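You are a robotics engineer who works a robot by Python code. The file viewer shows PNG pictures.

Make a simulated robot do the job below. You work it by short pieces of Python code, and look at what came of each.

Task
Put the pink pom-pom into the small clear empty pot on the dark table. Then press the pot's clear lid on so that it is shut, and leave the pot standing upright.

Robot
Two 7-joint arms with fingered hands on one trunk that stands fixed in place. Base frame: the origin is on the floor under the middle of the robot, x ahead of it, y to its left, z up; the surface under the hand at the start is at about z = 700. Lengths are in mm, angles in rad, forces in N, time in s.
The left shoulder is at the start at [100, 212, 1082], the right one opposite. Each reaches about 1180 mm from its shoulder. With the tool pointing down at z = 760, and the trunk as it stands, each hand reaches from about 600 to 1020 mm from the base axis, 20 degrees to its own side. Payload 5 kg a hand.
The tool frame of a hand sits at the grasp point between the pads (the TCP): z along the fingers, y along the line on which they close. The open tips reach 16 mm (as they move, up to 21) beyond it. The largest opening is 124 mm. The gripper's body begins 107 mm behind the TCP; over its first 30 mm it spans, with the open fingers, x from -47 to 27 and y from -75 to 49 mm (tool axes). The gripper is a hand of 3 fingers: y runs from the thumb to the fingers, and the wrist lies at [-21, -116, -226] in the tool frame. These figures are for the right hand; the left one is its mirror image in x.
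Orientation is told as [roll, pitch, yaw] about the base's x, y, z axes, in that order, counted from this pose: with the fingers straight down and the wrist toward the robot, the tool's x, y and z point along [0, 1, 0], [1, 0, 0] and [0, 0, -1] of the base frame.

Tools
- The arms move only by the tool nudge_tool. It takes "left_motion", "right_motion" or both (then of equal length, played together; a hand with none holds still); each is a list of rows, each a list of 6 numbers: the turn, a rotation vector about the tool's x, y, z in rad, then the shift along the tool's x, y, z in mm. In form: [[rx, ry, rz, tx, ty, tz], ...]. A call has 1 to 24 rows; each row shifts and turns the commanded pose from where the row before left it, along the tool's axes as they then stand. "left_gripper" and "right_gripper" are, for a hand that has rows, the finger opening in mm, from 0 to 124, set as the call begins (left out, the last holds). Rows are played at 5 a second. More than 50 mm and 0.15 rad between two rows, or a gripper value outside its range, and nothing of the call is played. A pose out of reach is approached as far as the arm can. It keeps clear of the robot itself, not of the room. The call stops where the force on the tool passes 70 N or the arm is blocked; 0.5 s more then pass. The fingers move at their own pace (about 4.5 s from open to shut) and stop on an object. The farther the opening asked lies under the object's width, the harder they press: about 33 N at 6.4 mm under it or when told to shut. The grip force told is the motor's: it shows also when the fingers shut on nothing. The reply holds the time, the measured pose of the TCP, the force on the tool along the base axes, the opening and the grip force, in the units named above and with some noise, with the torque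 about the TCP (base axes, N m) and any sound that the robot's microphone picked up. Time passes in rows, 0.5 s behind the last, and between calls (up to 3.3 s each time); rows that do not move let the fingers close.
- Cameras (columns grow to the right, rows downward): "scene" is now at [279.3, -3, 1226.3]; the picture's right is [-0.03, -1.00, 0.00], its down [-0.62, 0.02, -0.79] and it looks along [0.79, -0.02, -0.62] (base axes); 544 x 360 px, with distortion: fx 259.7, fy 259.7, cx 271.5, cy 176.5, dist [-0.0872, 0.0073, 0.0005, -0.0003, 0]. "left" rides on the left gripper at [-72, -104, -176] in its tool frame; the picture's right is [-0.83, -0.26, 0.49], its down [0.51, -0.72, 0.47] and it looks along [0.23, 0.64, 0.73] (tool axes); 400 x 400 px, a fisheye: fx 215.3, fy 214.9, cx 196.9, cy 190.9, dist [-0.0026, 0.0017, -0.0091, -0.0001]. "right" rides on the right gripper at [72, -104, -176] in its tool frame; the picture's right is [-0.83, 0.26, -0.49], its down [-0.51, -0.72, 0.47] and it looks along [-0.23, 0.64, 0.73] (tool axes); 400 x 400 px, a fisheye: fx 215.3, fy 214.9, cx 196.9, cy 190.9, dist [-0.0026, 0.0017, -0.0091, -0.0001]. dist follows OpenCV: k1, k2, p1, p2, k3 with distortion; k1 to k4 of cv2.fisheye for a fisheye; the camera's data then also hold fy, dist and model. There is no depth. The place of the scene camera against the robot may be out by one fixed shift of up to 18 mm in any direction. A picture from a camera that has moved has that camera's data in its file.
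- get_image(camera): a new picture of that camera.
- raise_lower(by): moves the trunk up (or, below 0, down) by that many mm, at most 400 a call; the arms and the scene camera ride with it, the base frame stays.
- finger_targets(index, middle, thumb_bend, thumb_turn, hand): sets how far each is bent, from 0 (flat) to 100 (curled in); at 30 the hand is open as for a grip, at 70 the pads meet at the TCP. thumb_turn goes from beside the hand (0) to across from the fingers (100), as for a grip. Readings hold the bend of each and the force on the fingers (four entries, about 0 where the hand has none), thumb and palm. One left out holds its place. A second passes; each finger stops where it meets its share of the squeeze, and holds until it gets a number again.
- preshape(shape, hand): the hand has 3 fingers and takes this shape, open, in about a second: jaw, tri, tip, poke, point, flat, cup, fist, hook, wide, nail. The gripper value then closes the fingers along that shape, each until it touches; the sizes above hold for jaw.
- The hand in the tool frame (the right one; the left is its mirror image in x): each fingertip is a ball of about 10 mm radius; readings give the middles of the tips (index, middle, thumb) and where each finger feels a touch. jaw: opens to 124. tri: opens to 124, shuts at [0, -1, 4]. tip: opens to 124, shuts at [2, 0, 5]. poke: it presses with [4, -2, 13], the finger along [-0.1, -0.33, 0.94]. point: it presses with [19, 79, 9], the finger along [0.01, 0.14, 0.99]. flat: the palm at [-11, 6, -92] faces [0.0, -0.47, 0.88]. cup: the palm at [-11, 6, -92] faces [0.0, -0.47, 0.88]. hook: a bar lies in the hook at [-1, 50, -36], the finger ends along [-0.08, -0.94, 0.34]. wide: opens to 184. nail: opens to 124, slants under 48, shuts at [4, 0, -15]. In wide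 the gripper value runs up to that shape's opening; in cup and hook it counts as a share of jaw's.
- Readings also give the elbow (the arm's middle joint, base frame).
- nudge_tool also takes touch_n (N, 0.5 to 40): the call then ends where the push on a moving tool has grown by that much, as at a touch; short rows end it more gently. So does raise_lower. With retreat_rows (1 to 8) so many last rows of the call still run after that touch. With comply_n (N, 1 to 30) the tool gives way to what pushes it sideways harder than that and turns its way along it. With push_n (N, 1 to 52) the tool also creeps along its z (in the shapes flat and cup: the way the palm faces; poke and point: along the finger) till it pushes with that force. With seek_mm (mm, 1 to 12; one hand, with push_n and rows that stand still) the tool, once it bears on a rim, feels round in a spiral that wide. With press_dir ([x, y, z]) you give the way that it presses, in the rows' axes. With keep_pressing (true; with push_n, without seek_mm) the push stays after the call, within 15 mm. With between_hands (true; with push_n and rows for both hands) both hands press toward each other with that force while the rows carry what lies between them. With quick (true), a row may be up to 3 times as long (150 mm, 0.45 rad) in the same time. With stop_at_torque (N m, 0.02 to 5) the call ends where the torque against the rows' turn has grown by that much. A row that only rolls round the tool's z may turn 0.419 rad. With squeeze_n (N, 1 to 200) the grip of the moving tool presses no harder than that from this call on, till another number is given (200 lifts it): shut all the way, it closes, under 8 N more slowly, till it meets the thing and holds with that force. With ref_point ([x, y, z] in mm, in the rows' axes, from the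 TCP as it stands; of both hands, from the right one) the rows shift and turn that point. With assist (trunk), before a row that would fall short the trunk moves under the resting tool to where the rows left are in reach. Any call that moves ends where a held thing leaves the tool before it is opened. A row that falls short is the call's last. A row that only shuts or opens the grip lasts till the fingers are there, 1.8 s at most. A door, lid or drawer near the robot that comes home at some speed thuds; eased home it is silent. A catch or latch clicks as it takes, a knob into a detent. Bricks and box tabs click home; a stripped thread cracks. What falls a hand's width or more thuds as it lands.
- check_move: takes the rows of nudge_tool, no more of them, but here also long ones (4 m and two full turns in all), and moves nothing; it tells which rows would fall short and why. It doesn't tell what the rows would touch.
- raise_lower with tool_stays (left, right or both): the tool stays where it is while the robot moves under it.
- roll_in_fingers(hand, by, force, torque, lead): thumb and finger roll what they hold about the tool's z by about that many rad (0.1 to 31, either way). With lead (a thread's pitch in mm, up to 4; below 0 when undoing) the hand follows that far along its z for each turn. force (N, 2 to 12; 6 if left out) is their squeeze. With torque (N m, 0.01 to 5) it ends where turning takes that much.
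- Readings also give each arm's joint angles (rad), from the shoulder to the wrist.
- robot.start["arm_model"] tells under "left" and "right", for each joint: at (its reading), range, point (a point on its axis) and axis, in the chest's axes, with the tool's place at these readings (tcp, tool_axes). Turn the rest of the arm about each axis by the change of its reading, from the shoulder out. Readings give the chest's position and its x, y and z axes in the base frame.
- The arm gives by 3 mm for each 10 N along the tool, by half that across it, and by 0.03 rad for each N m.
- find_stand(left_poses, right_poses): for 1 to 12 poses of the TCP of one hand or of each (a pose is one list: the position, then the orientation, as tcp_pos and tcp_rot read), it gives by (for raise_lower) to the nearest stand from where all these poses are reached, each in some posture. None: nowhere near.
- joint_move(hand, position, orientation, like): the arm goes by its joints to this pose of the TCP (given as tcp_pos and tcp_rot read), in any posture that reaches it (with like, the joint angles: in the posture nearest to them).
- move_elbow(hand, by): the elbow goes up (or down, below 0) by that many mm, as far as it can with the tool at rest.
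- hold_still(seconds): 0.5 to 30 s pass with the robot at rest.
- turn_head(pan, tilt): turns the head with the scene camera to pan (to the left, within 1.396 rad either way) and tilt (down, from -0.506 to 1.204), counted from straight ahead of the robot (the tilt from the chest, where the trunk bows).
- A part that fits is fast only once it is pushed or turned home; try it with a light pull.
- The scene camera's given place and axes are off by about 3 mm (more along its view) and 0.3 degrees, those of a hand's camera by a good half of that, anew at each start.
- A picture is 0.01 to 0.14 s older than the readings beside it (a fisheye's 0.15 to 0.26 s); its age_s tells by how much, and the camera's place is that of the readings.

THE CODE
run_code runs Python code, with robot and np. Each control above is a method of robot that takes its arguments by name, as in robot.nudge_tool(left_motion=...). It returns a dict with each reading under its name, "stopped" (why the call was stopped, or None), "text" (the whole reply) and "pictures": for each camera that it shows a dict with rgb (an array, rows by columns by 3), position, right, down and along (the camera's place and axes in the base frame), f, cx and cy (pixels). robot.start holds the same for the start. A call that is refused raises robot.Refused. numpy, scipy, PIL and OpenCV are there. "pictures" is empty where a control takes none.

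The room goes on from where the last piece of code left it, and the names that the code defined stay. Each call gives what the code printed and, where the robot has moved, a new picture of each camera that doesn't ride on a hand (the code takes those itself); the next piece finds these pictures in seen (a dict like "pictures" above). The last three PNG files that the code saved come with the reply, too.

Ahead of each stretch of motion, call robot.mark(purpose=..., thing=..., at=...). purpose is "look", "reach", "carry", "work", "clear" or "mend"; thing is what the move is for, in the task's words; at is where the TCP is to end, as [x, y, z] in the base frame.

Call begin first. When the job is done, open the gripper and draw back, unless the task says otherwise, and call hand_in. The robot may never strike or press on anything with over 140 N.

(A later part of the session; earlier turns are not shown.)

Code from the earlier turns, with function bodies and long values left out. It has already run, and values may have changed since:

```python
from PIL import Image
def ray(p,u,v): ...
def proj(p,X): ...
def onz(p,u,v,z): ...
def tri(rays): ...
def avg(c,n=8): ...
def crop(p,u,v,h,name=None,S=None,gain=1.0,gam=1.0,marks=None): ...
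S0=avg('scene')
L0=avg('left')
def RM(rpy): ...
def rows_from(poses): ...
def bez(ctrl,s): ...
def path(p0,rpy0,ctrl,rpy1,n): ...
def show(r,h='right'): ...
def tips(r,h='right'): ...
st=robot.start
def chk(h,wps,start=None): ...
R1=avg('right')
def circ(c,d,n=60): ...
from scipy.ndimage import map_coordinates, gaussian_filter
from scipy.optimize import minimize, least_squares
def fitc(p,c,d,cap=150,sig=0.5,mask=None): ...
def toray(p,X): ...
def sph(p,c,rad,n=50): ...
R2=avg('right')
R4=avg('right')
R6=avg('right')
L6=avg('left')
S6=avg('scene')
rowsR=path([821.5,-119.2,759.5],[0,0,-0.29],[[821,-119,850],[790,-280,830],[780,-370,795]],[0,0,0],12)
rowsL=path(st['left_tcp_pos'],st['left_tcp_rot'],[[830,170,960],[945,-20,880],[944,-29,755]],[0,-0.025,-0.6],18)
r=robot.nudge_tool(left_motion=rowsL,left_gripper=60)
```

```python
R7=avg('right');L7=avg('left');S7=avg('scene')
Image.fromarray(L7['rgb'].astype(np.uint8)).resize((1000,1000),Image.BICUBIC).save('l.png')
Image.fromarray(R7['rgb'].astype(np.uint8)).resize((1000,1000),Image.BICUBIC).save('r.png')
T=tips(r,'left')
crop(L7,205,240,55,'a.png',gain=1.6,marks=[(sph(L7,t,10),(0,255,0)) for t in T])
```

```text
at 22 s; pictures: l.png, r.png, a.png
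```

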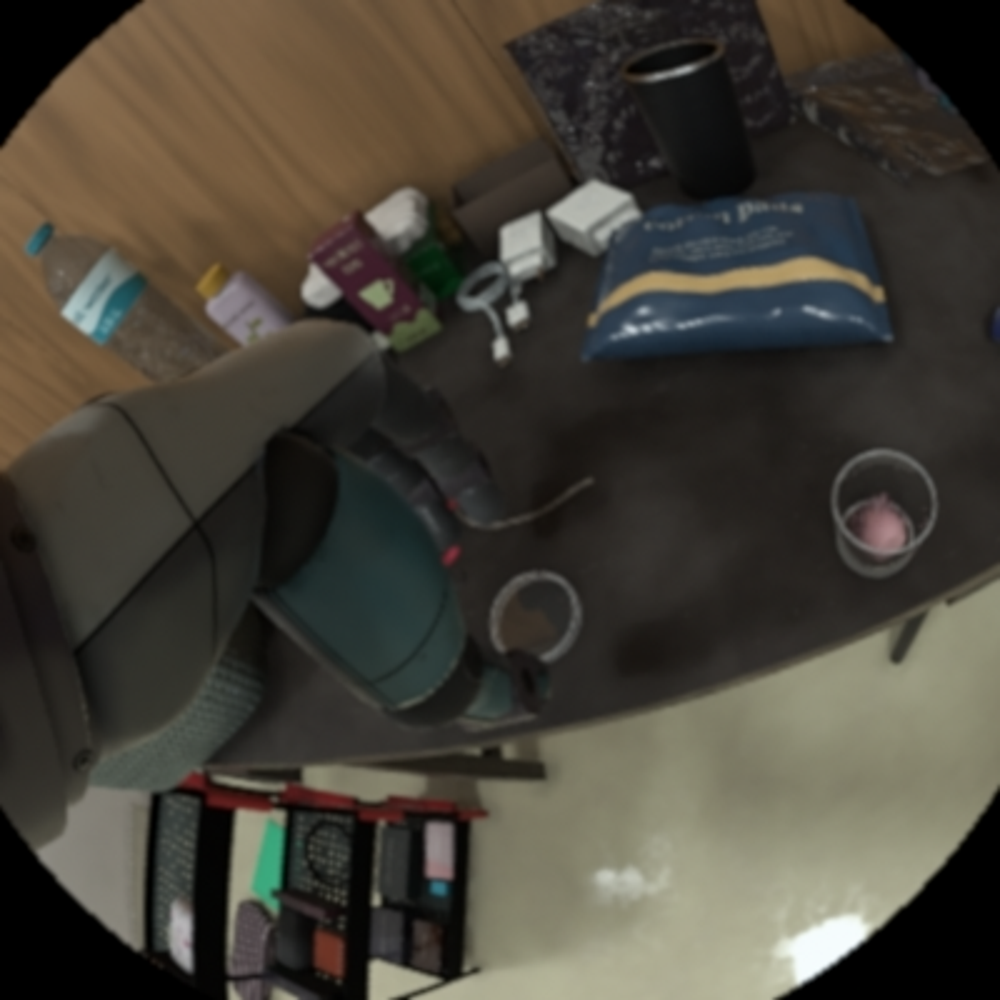

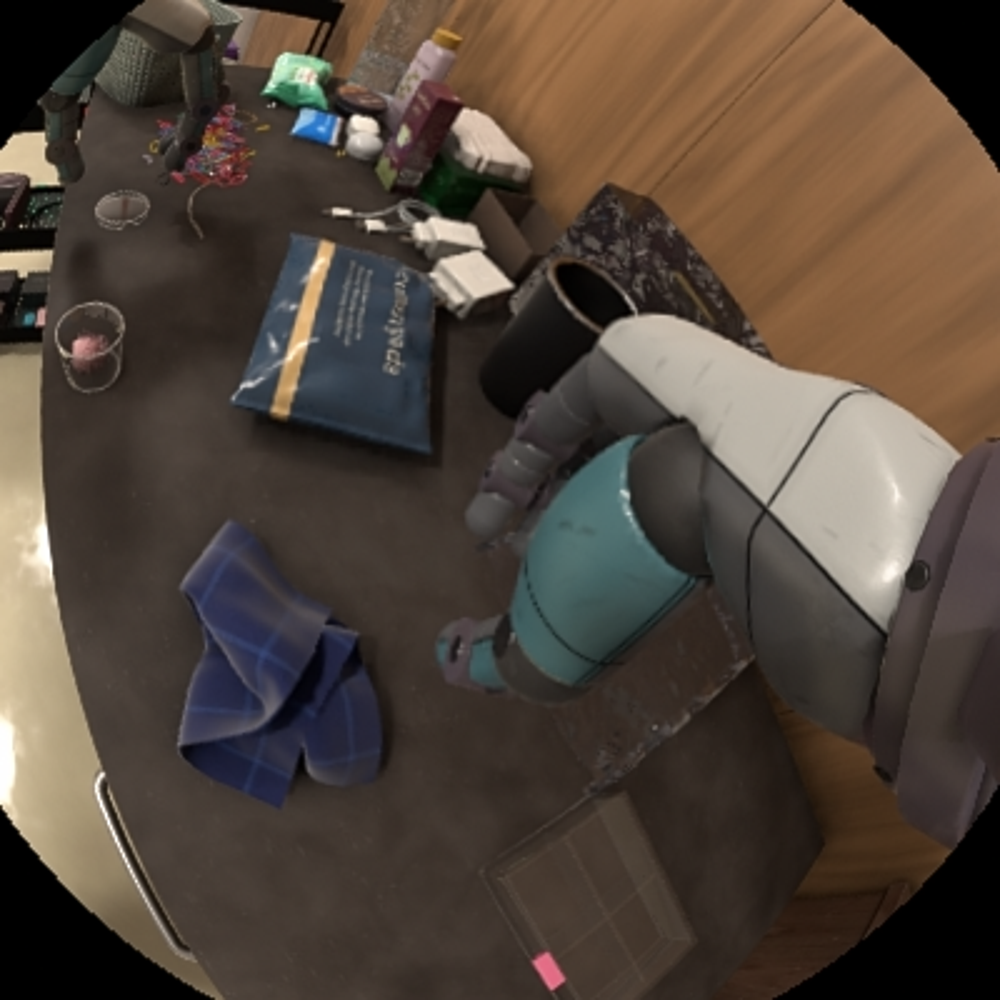

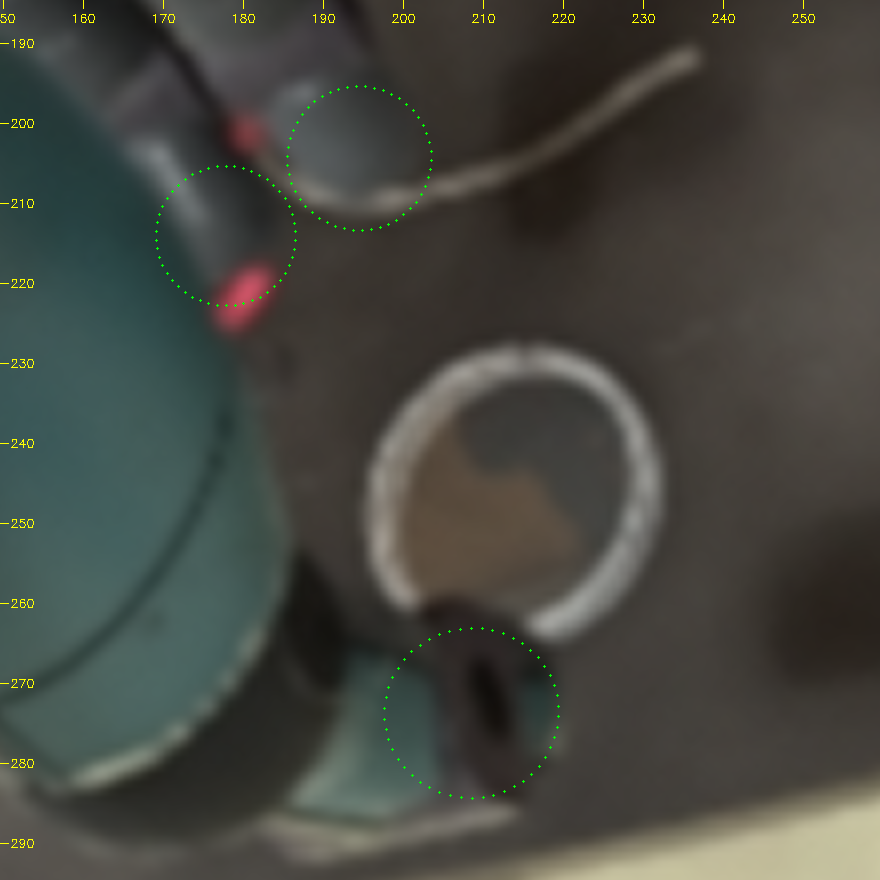

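```python
for nm,c0,d in [('lid',[945,-27,710],42.3),('rim',[821,-126,742],39.7),('base',[821,-126,708],32.5)]:
    rs=[]
    for pn,p in [('L0',L0),('L7',L7),('R7',R7)]:
        best=None
        for dx in [-3,0,3]:
            for dy in [-3,0,3]:
                f=fitc(p,np.array(c0,float)+[dx,dy,0],d,cap=90)
                if best is None or f[2]>best[2]: best=f
        print(nm,pn,best[0].round(1),round(best[1],1),round(best[2]));rs.append(toray(p,best[0]))
    print(tri(rs),tri(rs[:2]),tri(rs[1:]))
crop(R7,50,70,35,'r.png',gain=2,marks=[(sph(R7,t,10),(0,255,0)) for t in T])
crop(L7,353,205,35,'l.png',gain=2)
crop(R7,36,138,25,'a.png',gain=1.7)
```

```text
lid L0 [947.3 -28.4 710. ] 42.3 73
lid L7 [947.6 -30.5 710. ] 43.2 75
lid R7 [947.4 -30.6 710. ] 36.3 85
(array([948.5626702 , -29.69932351, 708.56426796]), [0.6, 0.8, 0.4]) (array([950.66736114, -30.43710447, 705.43976599]), [0.3, 0.3]) (array([947.58801379, -30.50538182, 709.87222567]), [0.1, 0.1])
rim L0 [ 819.6 -126.9  742. ] 39.8 75
rim L7 [ 821.4 -128.5  742. ] 40.3 87
rim R7 [ 822.1 -127.8  742. ] 39.7 88
(array([ 821.20848989, -128.07257281,  741.6529746 ]), [1.3, 0.5, 1.0]) (array([ 821.6622802 , -129.96412263,  738.33265102]), [0.4, 0.4]) (array([ 821.52533095, -128.24550124,  742.6470601 ]), [0.2, 0.2])
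base L0 [ 819.2 -125.6  708. ] 31.3 60
base L7 [ 827.9 -132.3  708. ] 18.9 83
base R7 [ 822.7 -127.5  708. ] 33.0 78
(array([ 823.99350552, -129.03715007,  706.84695844]), [3.9, 5.2, 2.2]) (array([ 829.76660886, -140.30571552,  687.73109944]), [1.3, 1.3]) (array([ 824.84228332, -129.65958611,  710.21512316]), [3.2, 3.2])
at 22 s; pictures: r.png, l.png, a.png
```

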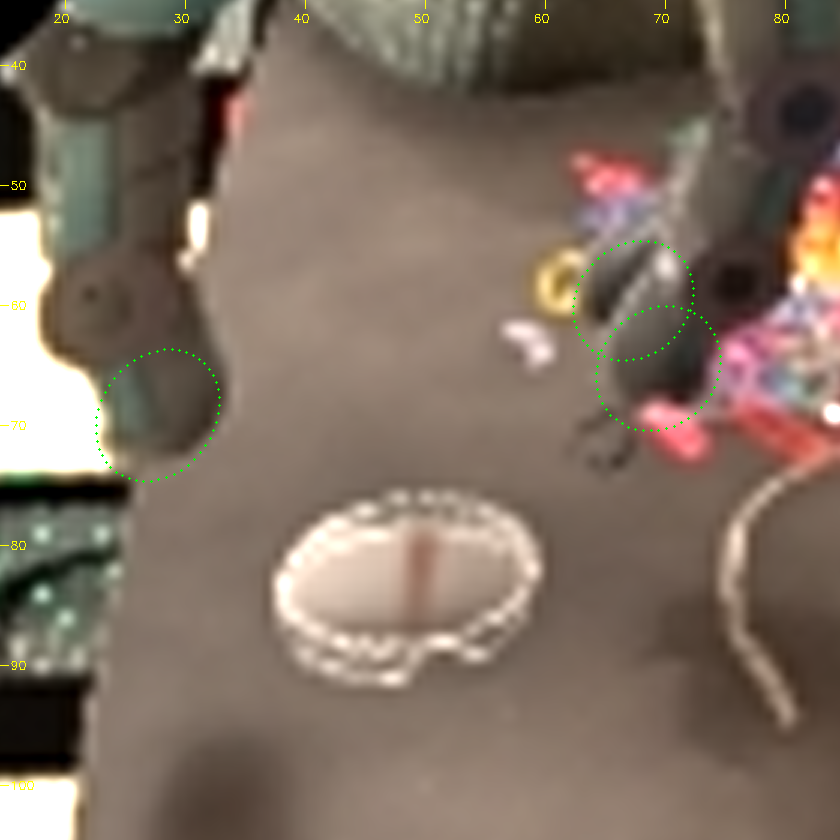

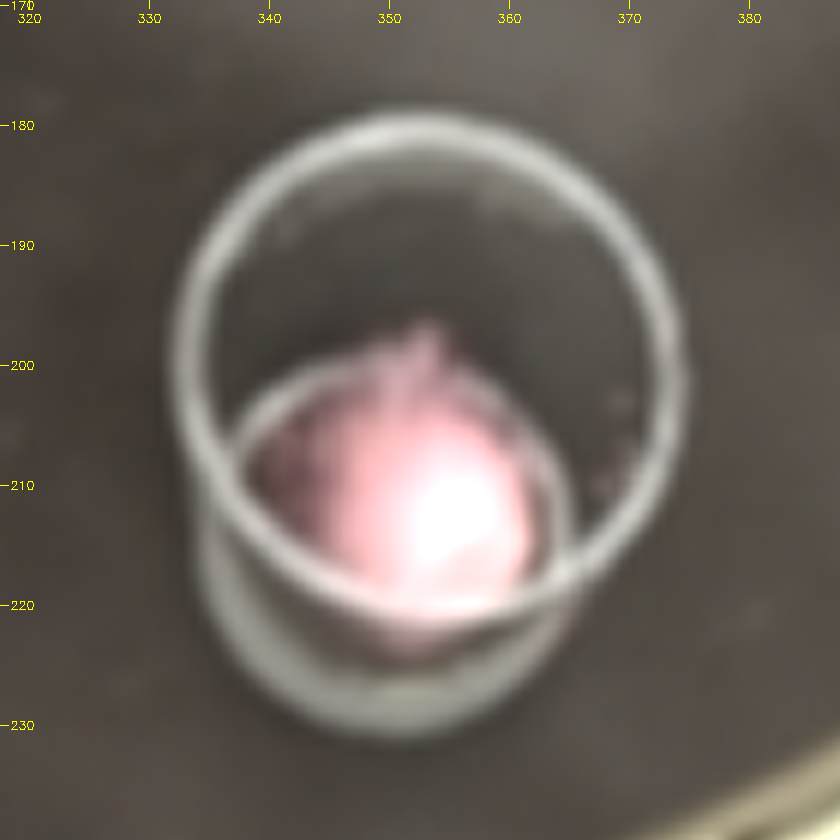

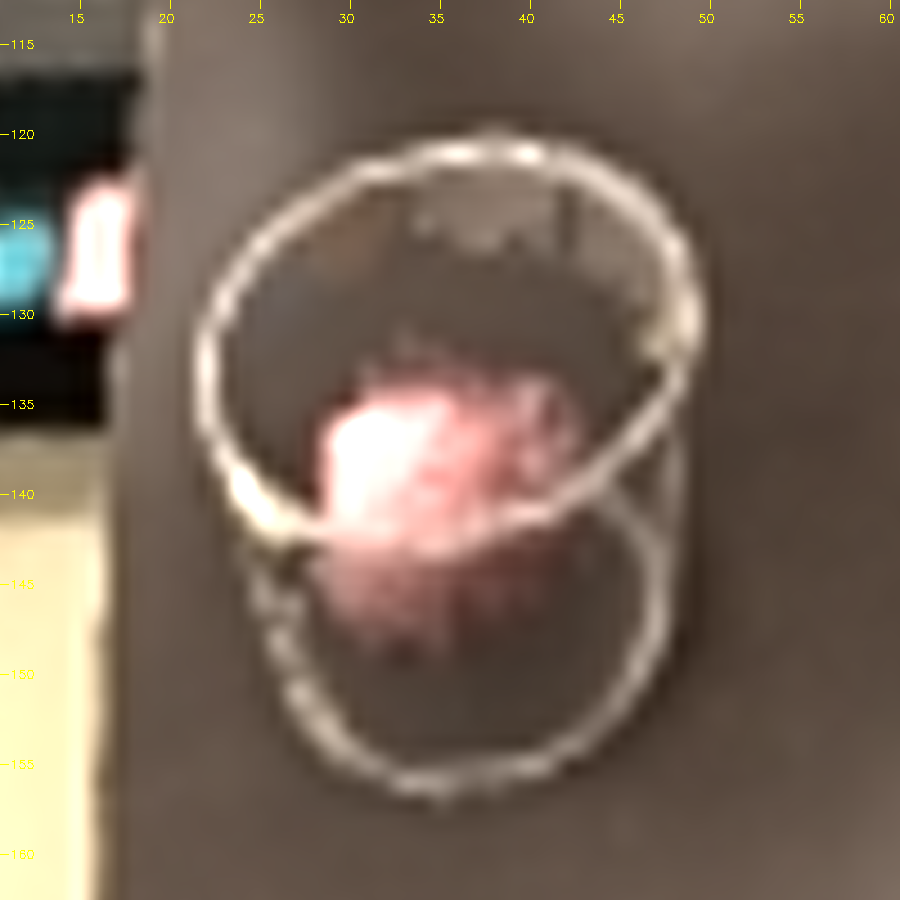

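```python
def brows(r,ds,h='left'):
    Rm=RM(r[h+'_tcp_rot'])
    return [[0,0,0]+[float(x) for x in Rm.T@np.array(d,float)] for d in ds]
robot.mark(purpose='reach',thing="pot's clear lid",at=[945.6,-31.9,720])
ds=[[0.65,-0.7,-4.8]]*4+[[0,0,-4.5],[0,0,-3.5],[0,0,-2.5]]+[[0,0,-1.2]]*11
r=robot.nudge_tool(left_motion=brows(r,ds),left_gripper=55,touch_n=2)
show(r,'left');print(tips(r,'left').round(1))
R8=avg('right');L8=avg('left')
T=tips(r,'left')
crop(L8,205,240,55,'a.png',gain=2,marks=[(sph(L8,t,10),(0,255,0)) for t in T])
crop(R8,50,80,30,'r.png',gain=2,marks=[(sph(R8,t,10),(0,255,0)) for t in T])
```

```text
t 25.3 stopped stopped in row 16 (left hand): the force on the tool changed by as much as was asked; the commanded pose now lies on the row's line, as far along as the tool got
  tcp_pos [946.0, -33.0, 717.3]
  tcp_rot [0.002, -0.021, -0.596]
  contact_force [0.0, -0.8, 1.0]
  wrist_torque [0.01, -0.01, -0.02]
  grip_width 54.9
  finger_force 0.0
  bend [52.0, 52.0, 52.0, 100.0]
  finger forces [0.0, 0.0, 0.0, 0.1, 0.2, 0.0]
  fingertips [[-8.2, 36.9, 5.5], [15.5, 36.3, 5.0], [-0.7, -37.5, 2.7]]
  joint angles [1.639, 0.262, -0.871, 1.253, 0.794, -1.162, 0.105]
  elbow [509.0, 308.7, 851.2]
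 * left joints allow a turn about the tool's z of [1.222, -2.269]
 * stopped in row 16 (left hand) the force on the tool changed by as much as was asked; the commanded pose now lies on the row's line, as far along as the tool got
[[972.  -60.6 712.6]
 [984.8 -40.6 713.1]
 [914.6 -12.6 713.8]]
at 25 s; pictures: scene, a.png, r.png
```

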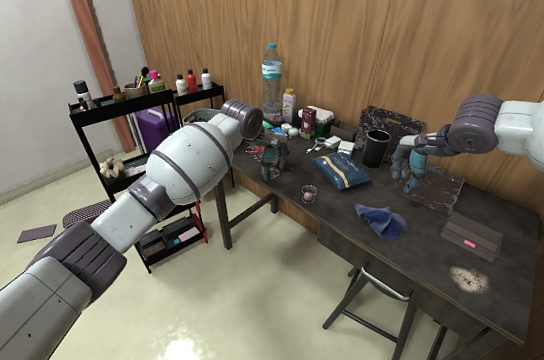

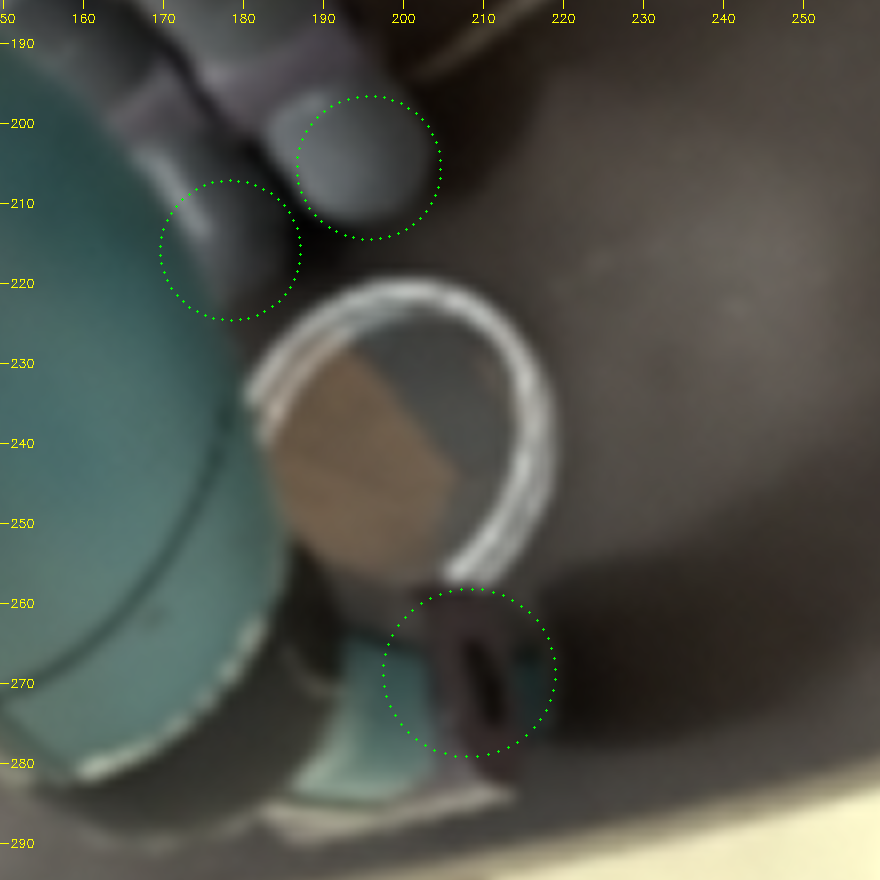

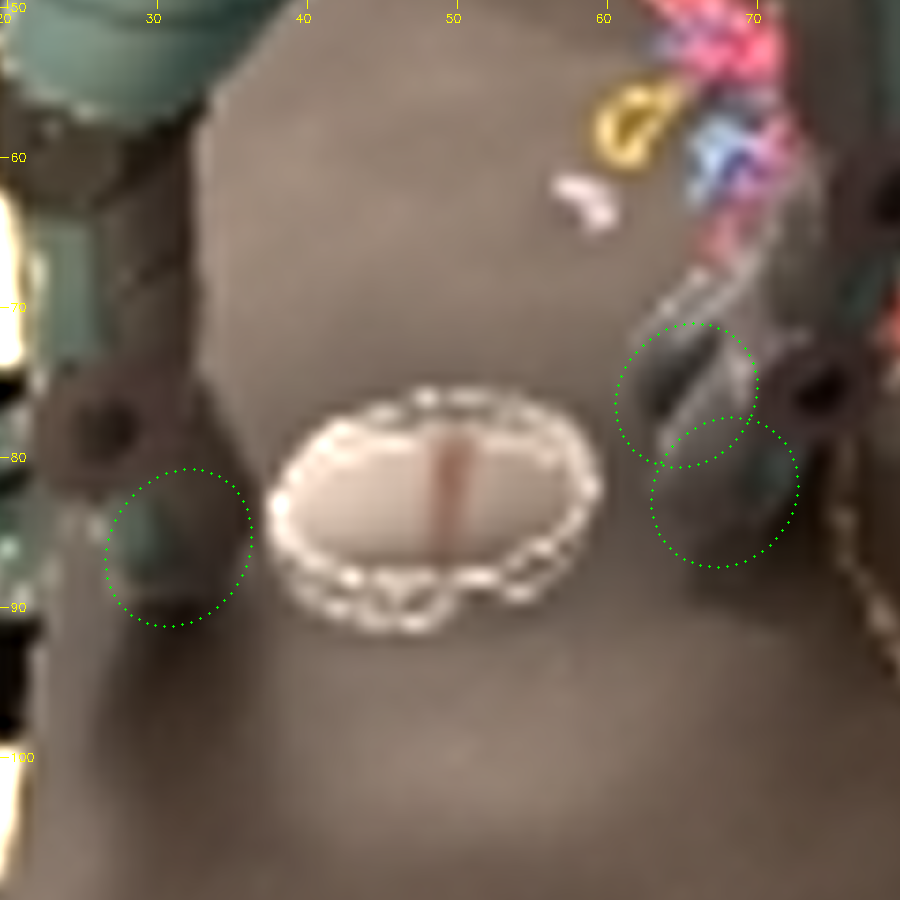

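```python
robot.mark(purpose='reach',thing="pot's clear lid",at=[946,-33,717.5])
r=robot.nudge_tool(left_motion=[[0,0,0,0,0,-0.3]]+[[0]*6]*6,left_gripper=30,squeeze_n=7)
show(r,'left');print(tips(r,'left').round(1))
R9=avg('right');L9=avg('left');r9=r
T=tips(r,'left')
crop(L9,200,240,40,'a.png',gain=2,marks=[(sph(L9,t,10),(0,255,0)) for t in T])
crop(R9,50,80,30,'r.png',gain=2,marks=[(sph(R9,t,10),(0,255,0)) for t in T])
```

```text
t 27.8 stopped None
  tcp_pos [946.3, -33.3, 718.0]
  tcp_rot [0.004, -0.023, -0.596]
  contact_force [0.2, -0.3, 4.7]
  wrist_torque [0.03, 0.06, 0.0]
  grip_width 28.2
  finger_force 3.3
  bend [64.0, 61.0, 61.0, 100.0]
  finger forces [1.5, 1.4, 0.0, 0.0, 4.1, 0.1]
  fingertips [[-8.8, 19.7, 4.9], [16.4, 25.0, 3.8], [0.8, -21.6, 3.2]]
  joint angles [1.641, 0.262, -0.871, 1.253, 0.794, -1.164, 0.105]
  elbow [507.3, 310.1, 848.8]
 * left_mean force [-0.04, 0.09, 2.59]
 * left_touch [[-5.2, 18.3, 14.1], [9.8, 22.2, 14.6], [0.6, -22.0, 12.4]]
 * right_mean force [-0.09, 0.23, -0.07]
 * left joints allow a turn about the tool's z of [1.222, -2.269]
[[957.8 -51.7 713.5]
 [976.3 -33.8 714.8]
 [928.9 -20.5 714.3]]
at 28 s; pictures: scene, a.png, r.png
```

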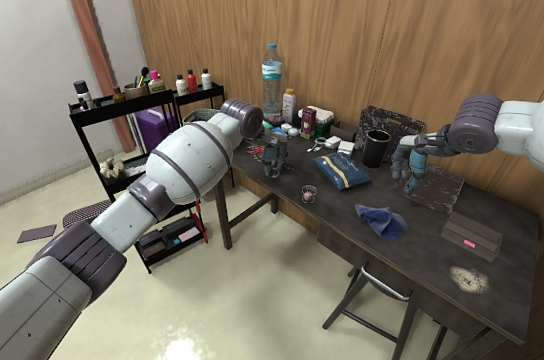

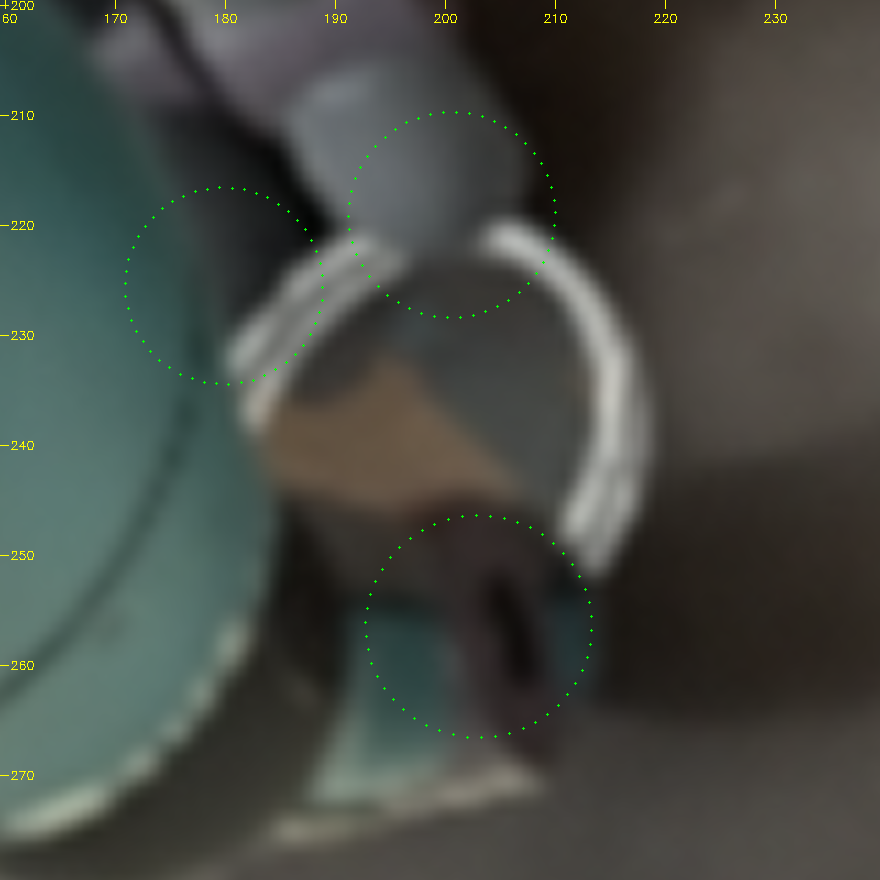

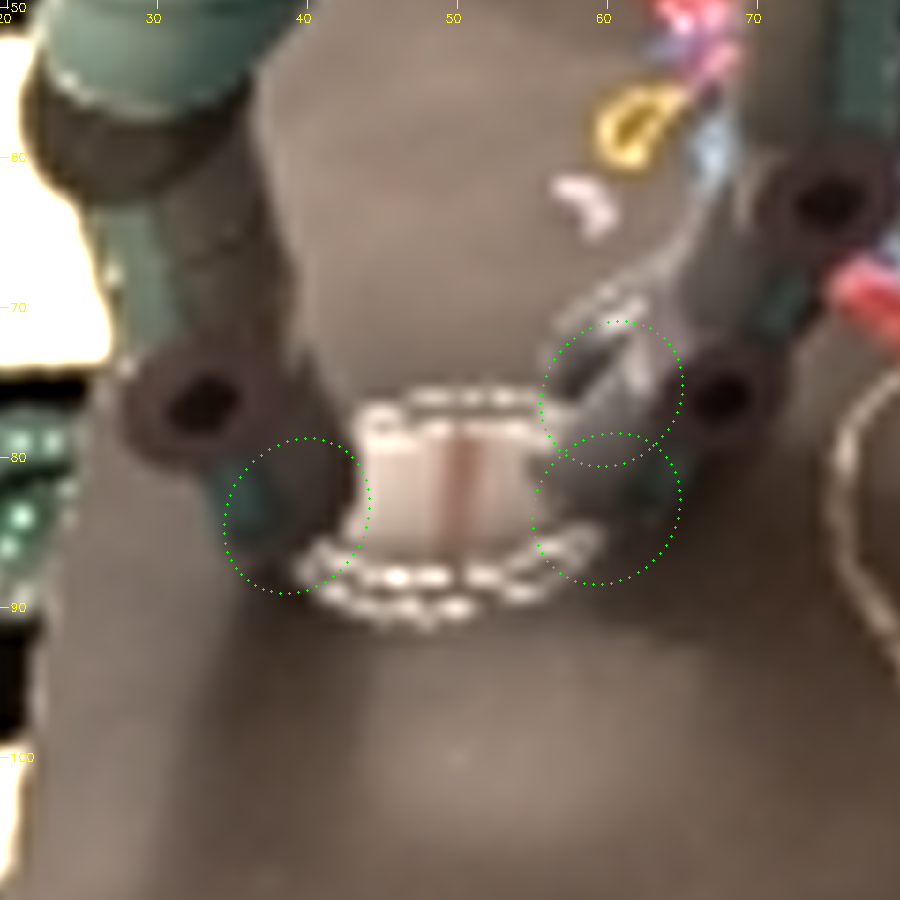

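```python
def fit2(p,c,d=42.3,h=6,cap=90,occ=None):
    g=gaussian_filter(np.minimum(p['rgb'].mean(2),cap),0.4)
    g=g-gaussian_filter(g,2.5)
    def f(x):
        C=np.vstack([circ([x[0],x[1],c[2]],x[2],120),circ([x[0],x[1],c[2]-x[3]],x[2],120)])
        q=proj(p,C); v=map_coordinates(g,[q[:,1],q[:,0]],order=3)
        if occ is not None: v=v*occ(q)
        return -v.mean()
    best=None
    for dx in [-2,0,2]:
        for dy in [-2,0,2]:
            x0=np.array([c[0]+dx,c[1]+dy,d,h])
            s=minimize(f,x0,method='Nelder-Mead',options=dict(initial_simplex=np.vstack([x0,x0+np.eye(4)*0.6]),xatol=0.02,fatol=0.005))
            if best is None or s.fun<best.fun: best=s
    return np.array([best.x[0],best.x[1],c[2]]),best.x[2],best.x[3],-best.fun
rs={}
for n,p in [('R1',R1),('R2',R2),('R4',R4),('R6',R6),('R8',R8),('L7',L7),('L8',L8),('L9',L9),('R9',R9)]:
    f=fit2(p,[946,-29,713],cap=160); print(n,f[0].round(1),np.round(f[1:],1)); rs[n]=toray(p,f[0])
print(tri([rs['L8'],rs['R8']]),tri([rs['L8'],rs['L7']]),tri([rs['R2'],rs['R8']]),tri([rs['R6'],rs['R8']]))
print('index',tri([ray(L8,193,202.5),ray(R8,68.3,80.5)]))
S9=avg('scene')
crop(S9,272,168,20,'s.png',gain=2,marks=[(sph(S9,t,10),(0,255,0)) for t in T])
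```

```text
R1 [949.8 -27.9 713. ] [43.  0. 38.]
R2 [945.8 -25.7 713. ] [42.4 -0.  36.9]
R4 [948.6 -25.6 713. ] [42.6  0.  36.5]
R6 [948.2 -25.1 713. ] [42.7 -0.  35.8]
R8 [945.9 -29.9 713. ] [42.4  5.2 21.1]
L7 [945.9 -30.3 713. ] [43.1  0.  19.5]
L8 [944.8 -29.  713. ] [43.2  0.  14.4]
L9 [946.7 -32.8 713. ] [38.8  0.  11. ]
R9 [948.6 -30.4 713. ] [42.7  5.3 10.6]
(array([946.14383473, -29.14068867, 712.08468469]), [0.5, 0.5]) (array([949.453803  , -29.6377204 , 706.93055631]), [0.7, 0.7]) (array([951.46667797, -24.4656431 , 707.76636953]), [0.1, 0.1]) (array([951.22572473, -25.15556556, 708.72852943]), [0.6, 0.6])
index (array([972.32482602, -61.17297522, 717.79495011]), [0.6, 0.6])
at 28 s; pictures: s.png
```

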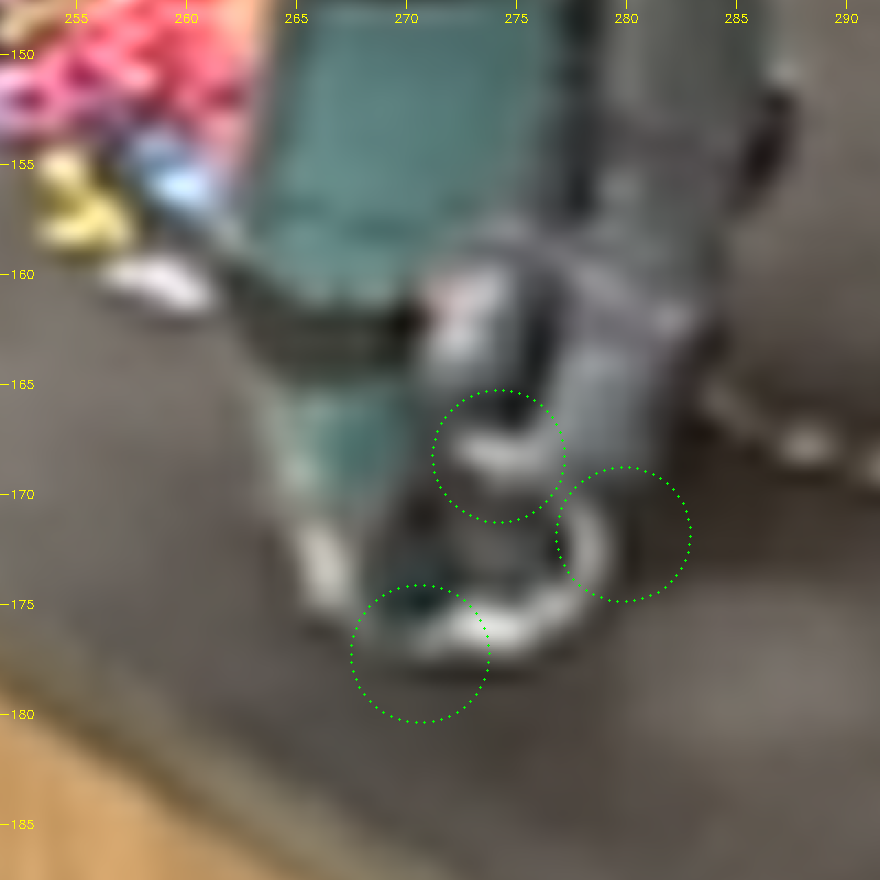

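```python
robot.mark(purpose='mend',thing="pot's clear lid",at=[947,-33.5,713])
r=robot.nudge_tool(left_motion=[[0,0,0,0,0.4,-1.5]]+[[0]*6]*4,left_gripper=55)
print(r['left_tcp_pos'],r['left_grip_width'],r['left_finger forces'],r.get('left_touch'))
r=robot.nudge_tool(left_motion=[[0,0,0,0,0,1.0]]*3+[[0]*6]*6,push_n=3)
show(r,'left');print(tips(r,'left').round(1))
R10=avg('right');L10=avg('left');r10=r
T=tips(r,'left')
crop(L10,200,240,40,'a.png',gain=2,marks=[(sph(L10,t,10),(0,255,0)) for t in T])
crop(R10,50,80,30,'r.png',gain=2,marks=[(sph(R10,t,10),(0,255,0)) for t in T])
```

```text
[946.4, -33.2, 717.7] 55.1 [0.0, 0.0, 0.0, 0.0, 0.0, 0.0] None
t 31.2 stopped None
  tcp_pos [945.1, -32.8, 717.1]
  tcp_rot [0.004, -0.019, -0.597]
  contact_force [0.3, 1.1, 2.7]
  wrist_torque [0.08, 0.13, -0.03]
  grip_width 54.5
  finger_force 0.0
  bend [52.0, 53.0, 54.0, 100.0]
  finger forces [0.1, 0.0, 0.1, 0.1, 3.0, 0.0]
  fingertips [[-8.7, 35.9, 5.0], [15.1, 36.7, 4.5], [0.0, -38.1, 3.7]]
  joint angles [1.641, 0.262, -0.871, 1.25, 0.794, -1.166, 0.103]
  elbow [507.3, 310.1, 848.8]
 * left_mean force [0.15, 0.52, 3.84]
 * left_touch [None, None, [-5.2, -44.1, 16.6]]
 * right_mean force [-0.09, 0.08, 0.07]
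 * left joints allow a turn about the tool's z of [1.222, -2.269]
[[970.  -60.2 712.7]
 [984.  -41.  713.4]
 [913.7 -11.4 712.7]]
at 31 s; pictures: scene, a.png, r.png
```

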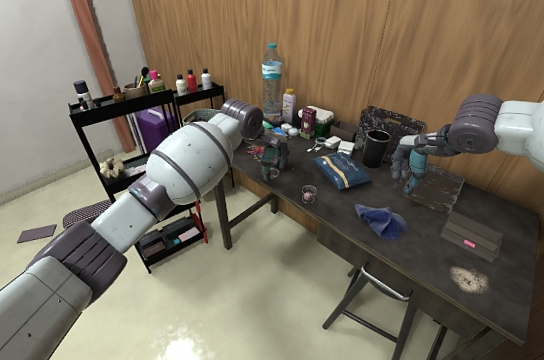

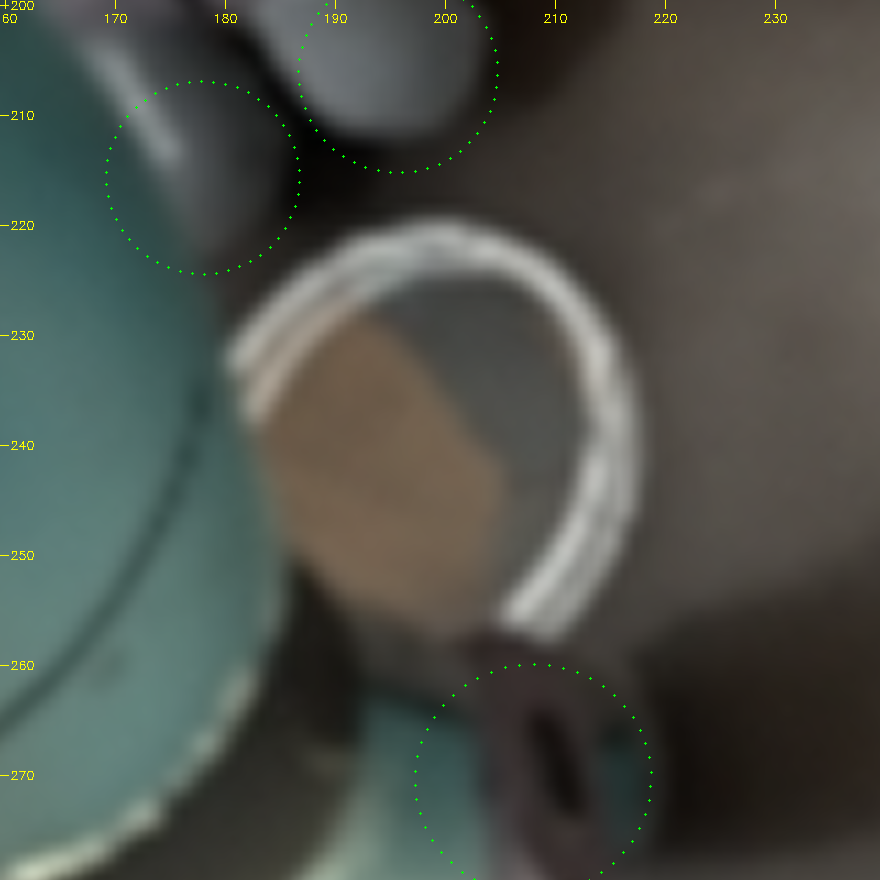

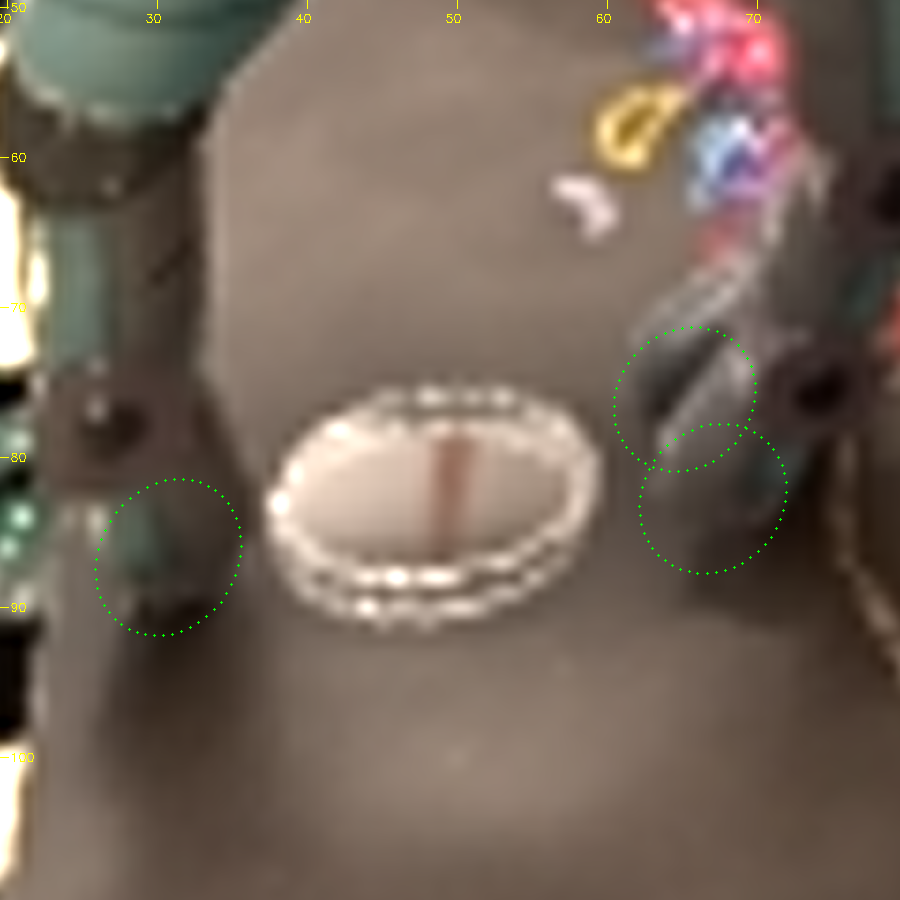

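```python
for i in range(3):
    q=robot.hold_still(seconds=0.5)
    print(q['left_tcp_pos'],q.get('left_touch'),q['left_fingertips'],q['left_finger forces'],q.get('left_mean force'),q['left_wrist_torque'])
R10=avg('right',24);L10=avg('left',24);S10=avg('scene',24)
crop(R10,50,82,28,'r.png',gain=3.0)
crop(L10,200,240,55,'a.png',gain=3.2)
crop(S10,272,170,18,'s.png',gain=3)
```

```text
[947.2, -32.8, 715.8] [None, None, [-4.6, -43.6, 17.2]] [[-8.7, 35.9, 5.0], [15.1, 36.7, 4.5], [-0.5, -37.5, 3.1]] [0.1, 0.0, 0.1, 0.1, 2.7, 0.0] [-0.43, 0.99, 2.36] [0.07, 0.15, -0.04]
[947.2, -32.8, 715.8] [None, None, [-5.3, -42.7, 16.7]] [[-8.7, 35.9, 5.0], [15.1, 36.7, 4.5], [-0.5, -37.5, 3.1]] [0.0, 0.0, 0.1, 0.0, 2.7, 0.0] [-0.17, 1.15, 3.13] [0.1, 0.11, -0.02]
[947.1, -31.9, 717.5] [None, None, [-4.6, -43.5, 16.9]] [[-8.7, 35.9, 5.0], [15.1, 36.7, 4.5], [-0.4, -37.2, 3.6]] [0.0, 0.0, 0.0, 0.1, 3.8, 0.1] [-0.47, 0.6, 3.42] [0.1, 0.16, -0.03]
at 33 s; pictures: scene, r.png, a.png, s.png
```

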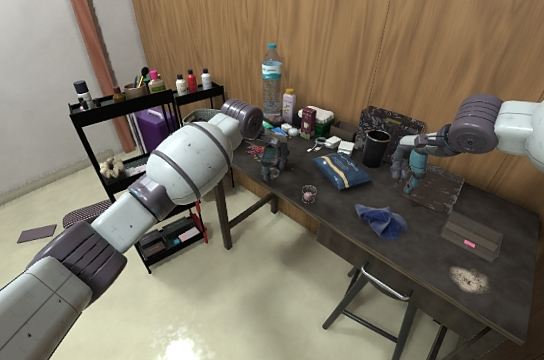

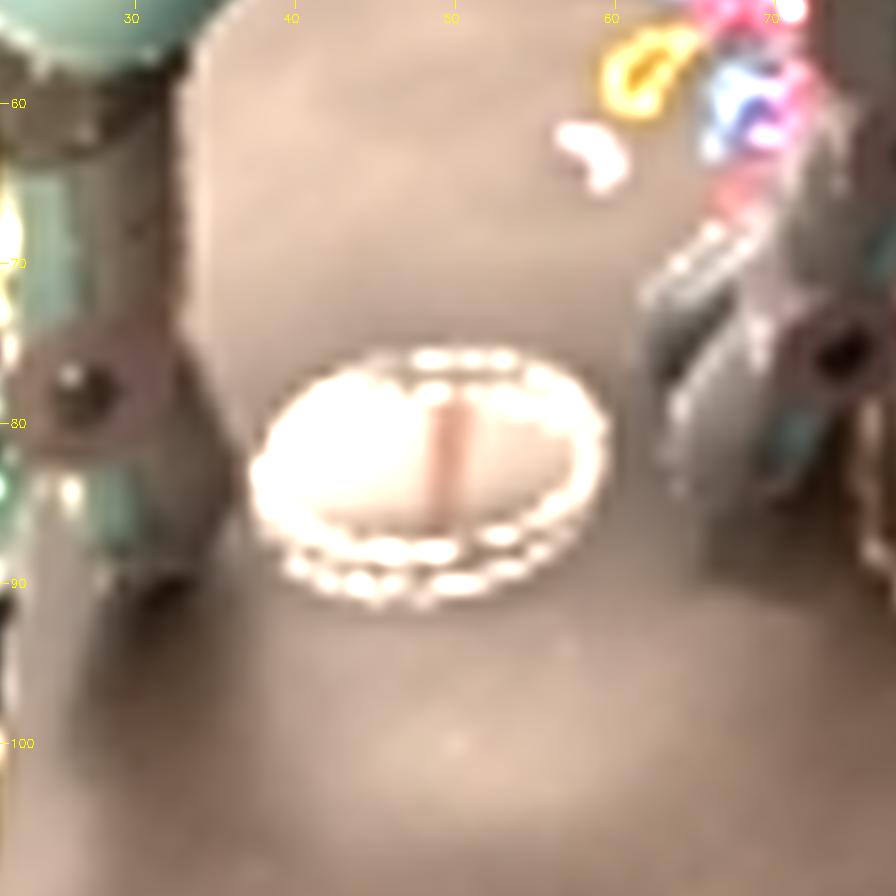

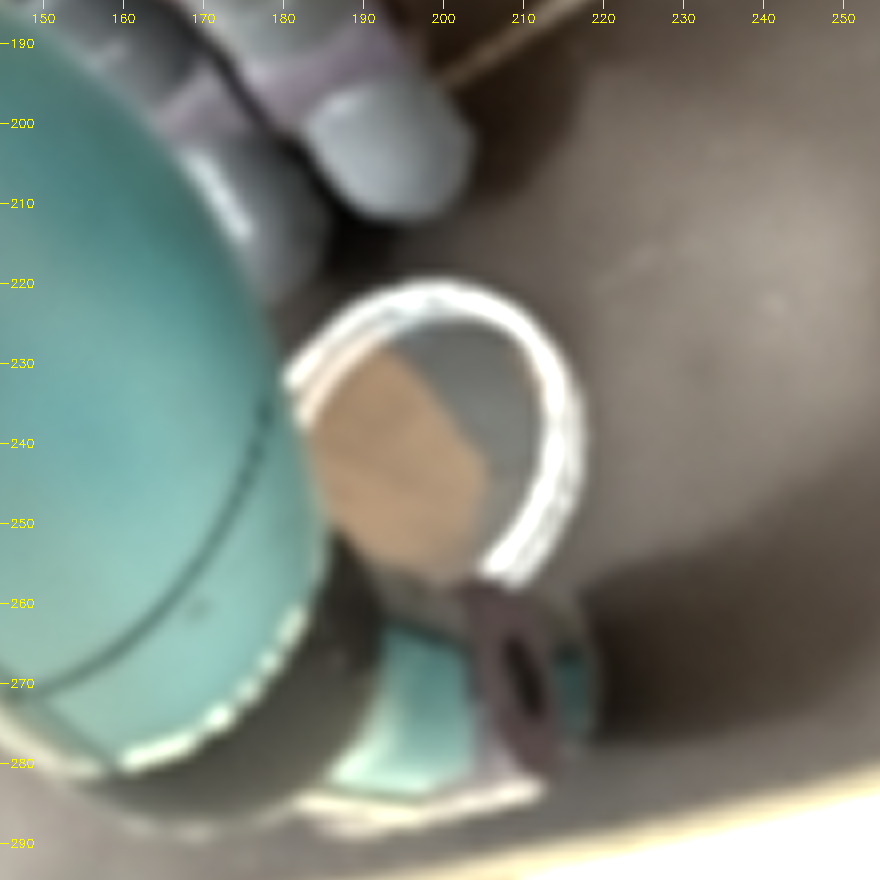

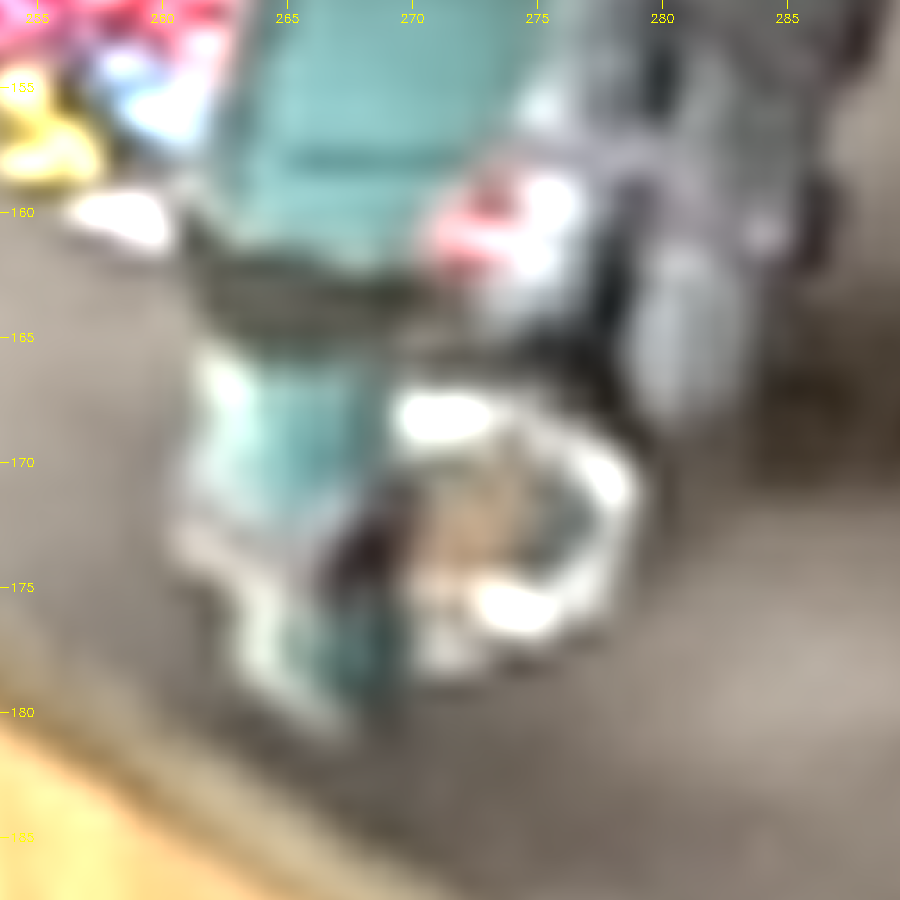

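```python
def totool(p,r,h='left'):
    Rm=RM(r[h+'_tcp_rot']);q=dict(p)
    q['position']=Rm.T@(p['position']-r[h+'_tcp_pos'])
    for k in ['right','down','along']: q[k]=Rm.T@p[k]
    return q
ts=[totool(L0,st),totool(L9,r9),totool(L10,q)]
for t in ts: print(t['position'].round(2),t['along'].round(4),t['right'].round(4))
LT={k:np.mean([t[k] for t in ts],0) for k in ['position','right','down','along']}
def asT(p):
    x=dict(p);x.update(LT);return x
def fitlid(p,c,d=42.4,h=5.0,cap=160,occ=None,rng=4,freed=False):
    g=gaussian_filter(np.minimum(p['rgb'].mean(2),cap),0.4)
    g=g-gaussian_filter(g,2.5)
    def f(x):
        dd=x[2] if freed else d
        C=np.vstack([circ([x[0],x[1],c[2]],dd,120),circ([x[0],x[1],c[2]-h],dd,120)])
        qq=proj(p,C); v=map_coordinates(g,[qq[:,1],qq[:,0]],order=1)
        if occ is not None: v=v*occ(qq)
        return -v.mean()
    G=[(f([c[0]+a,c[1]+b,d]),a,b) for a in np.arange(-rng,rng+.1,.5) for b in np.arange(-rng,rng+.1,.5)]
    _,a,b=min(G);x0=np.array([c[0]+a,c[1]+b,d])
    s=minimize(f,x0,method='Nelder-Mead',options=dict(initial_simplex=np.vstack([x0,x0+np.eye(3)*0.3]),xatol=0.02,fatol=0.005))
    return np.array([s.x[0],s.x[1],c[2]]),(s.x[2] if freed else d),-s.fun
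for n,p,z in [('L8',L8,12.3),('L9',L9,13),('L10',L10,11.8)]:
    f=fitlid(asT(p),[5,0,z],h=-5,freed=True);print(n,f)
c=f[0]
crop(asT(L10),200,240,30,'a.png',gain=1.6,marks=[(circ(c,f[1]),(0,255,0)),(circ(c+[0,0,5],f[1]),(255,0,0))])
print(fitlid(L7,[951,-30,705],freed=True),fitlid(L8,[951,-30,705],freed=True))
for z in [738,735,732]:
    print(fitc(L7,onz(L7,353.5,200.7,z),41),fitc(L8,onz(L8,*proj(L8,[821.4,-128.5,742])[0],z),41))
```

```text
[ -73.6 -104.5 -175.9] [0.2315 0.6405 0.7321] [-0.8302 -0.2622  0.4918]
[ -73.35 -104.24 -178.14] [0.2303 0.6425 0.7308] [-0.8302 -0.262   0.492 ]
[ -75.32 -105.34 -175.88] [0.2315 0.6404 0.7323] [-0.8298 -0.263   0.4923]
L8 (array([ 4.57135176,  1.86668031, 12.3       ]), np.float64(44.250934315366685), np.float64(10.500436977959728))
L9 (array([ 4.90739048,  3.54404462, 13.        ]), np.float64(43.848161745264186), np.float64(8.865229441604717))
L10 (array([ 5.65482492,  2.2415262 , 11.8       ]), np.float64(43.5812075792354), np.float64(10.223742287735982))
(array([951.65402973, -30.31916548, 705.        ]), np.float64(44.93073465686756), np.float64(15.190652851609931)) (array([950.81347602, -29.04043556, 705.        ]), np.float64(44.79879525864955), np.float64(10.389156578441042))
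(array([ 821.59299878, -130.7119403 ,  738.        ]), np.float64(41.015813012746136), np.float64(94.20241872338984)) (array([ 820.00104123, -129.47176383,  738.        ]), np.float64(41.23947197163305), np.float64(100.64644975255788))
(array([ 821.74088151, -132.27393994,  735.        ]), np.float64(41.66064084132357), np.float64(94.2032522548578)) (array([ 820.11519636, -131.3684477 ,  735.        ]), np.float64(42.05989927286106), np.float64(100.64517645608133))
(array([ 821.87818764, -133.85020102,  732.        ]), np.float64(42.29281153383754), np.float64(94.2033550501797)) (array([ 820.20788223, -133.26730658,  732.        ]), np.float64(42.848964002164706), np.float64(100.64679905437406))
at 33 s; pictures: a.png
```

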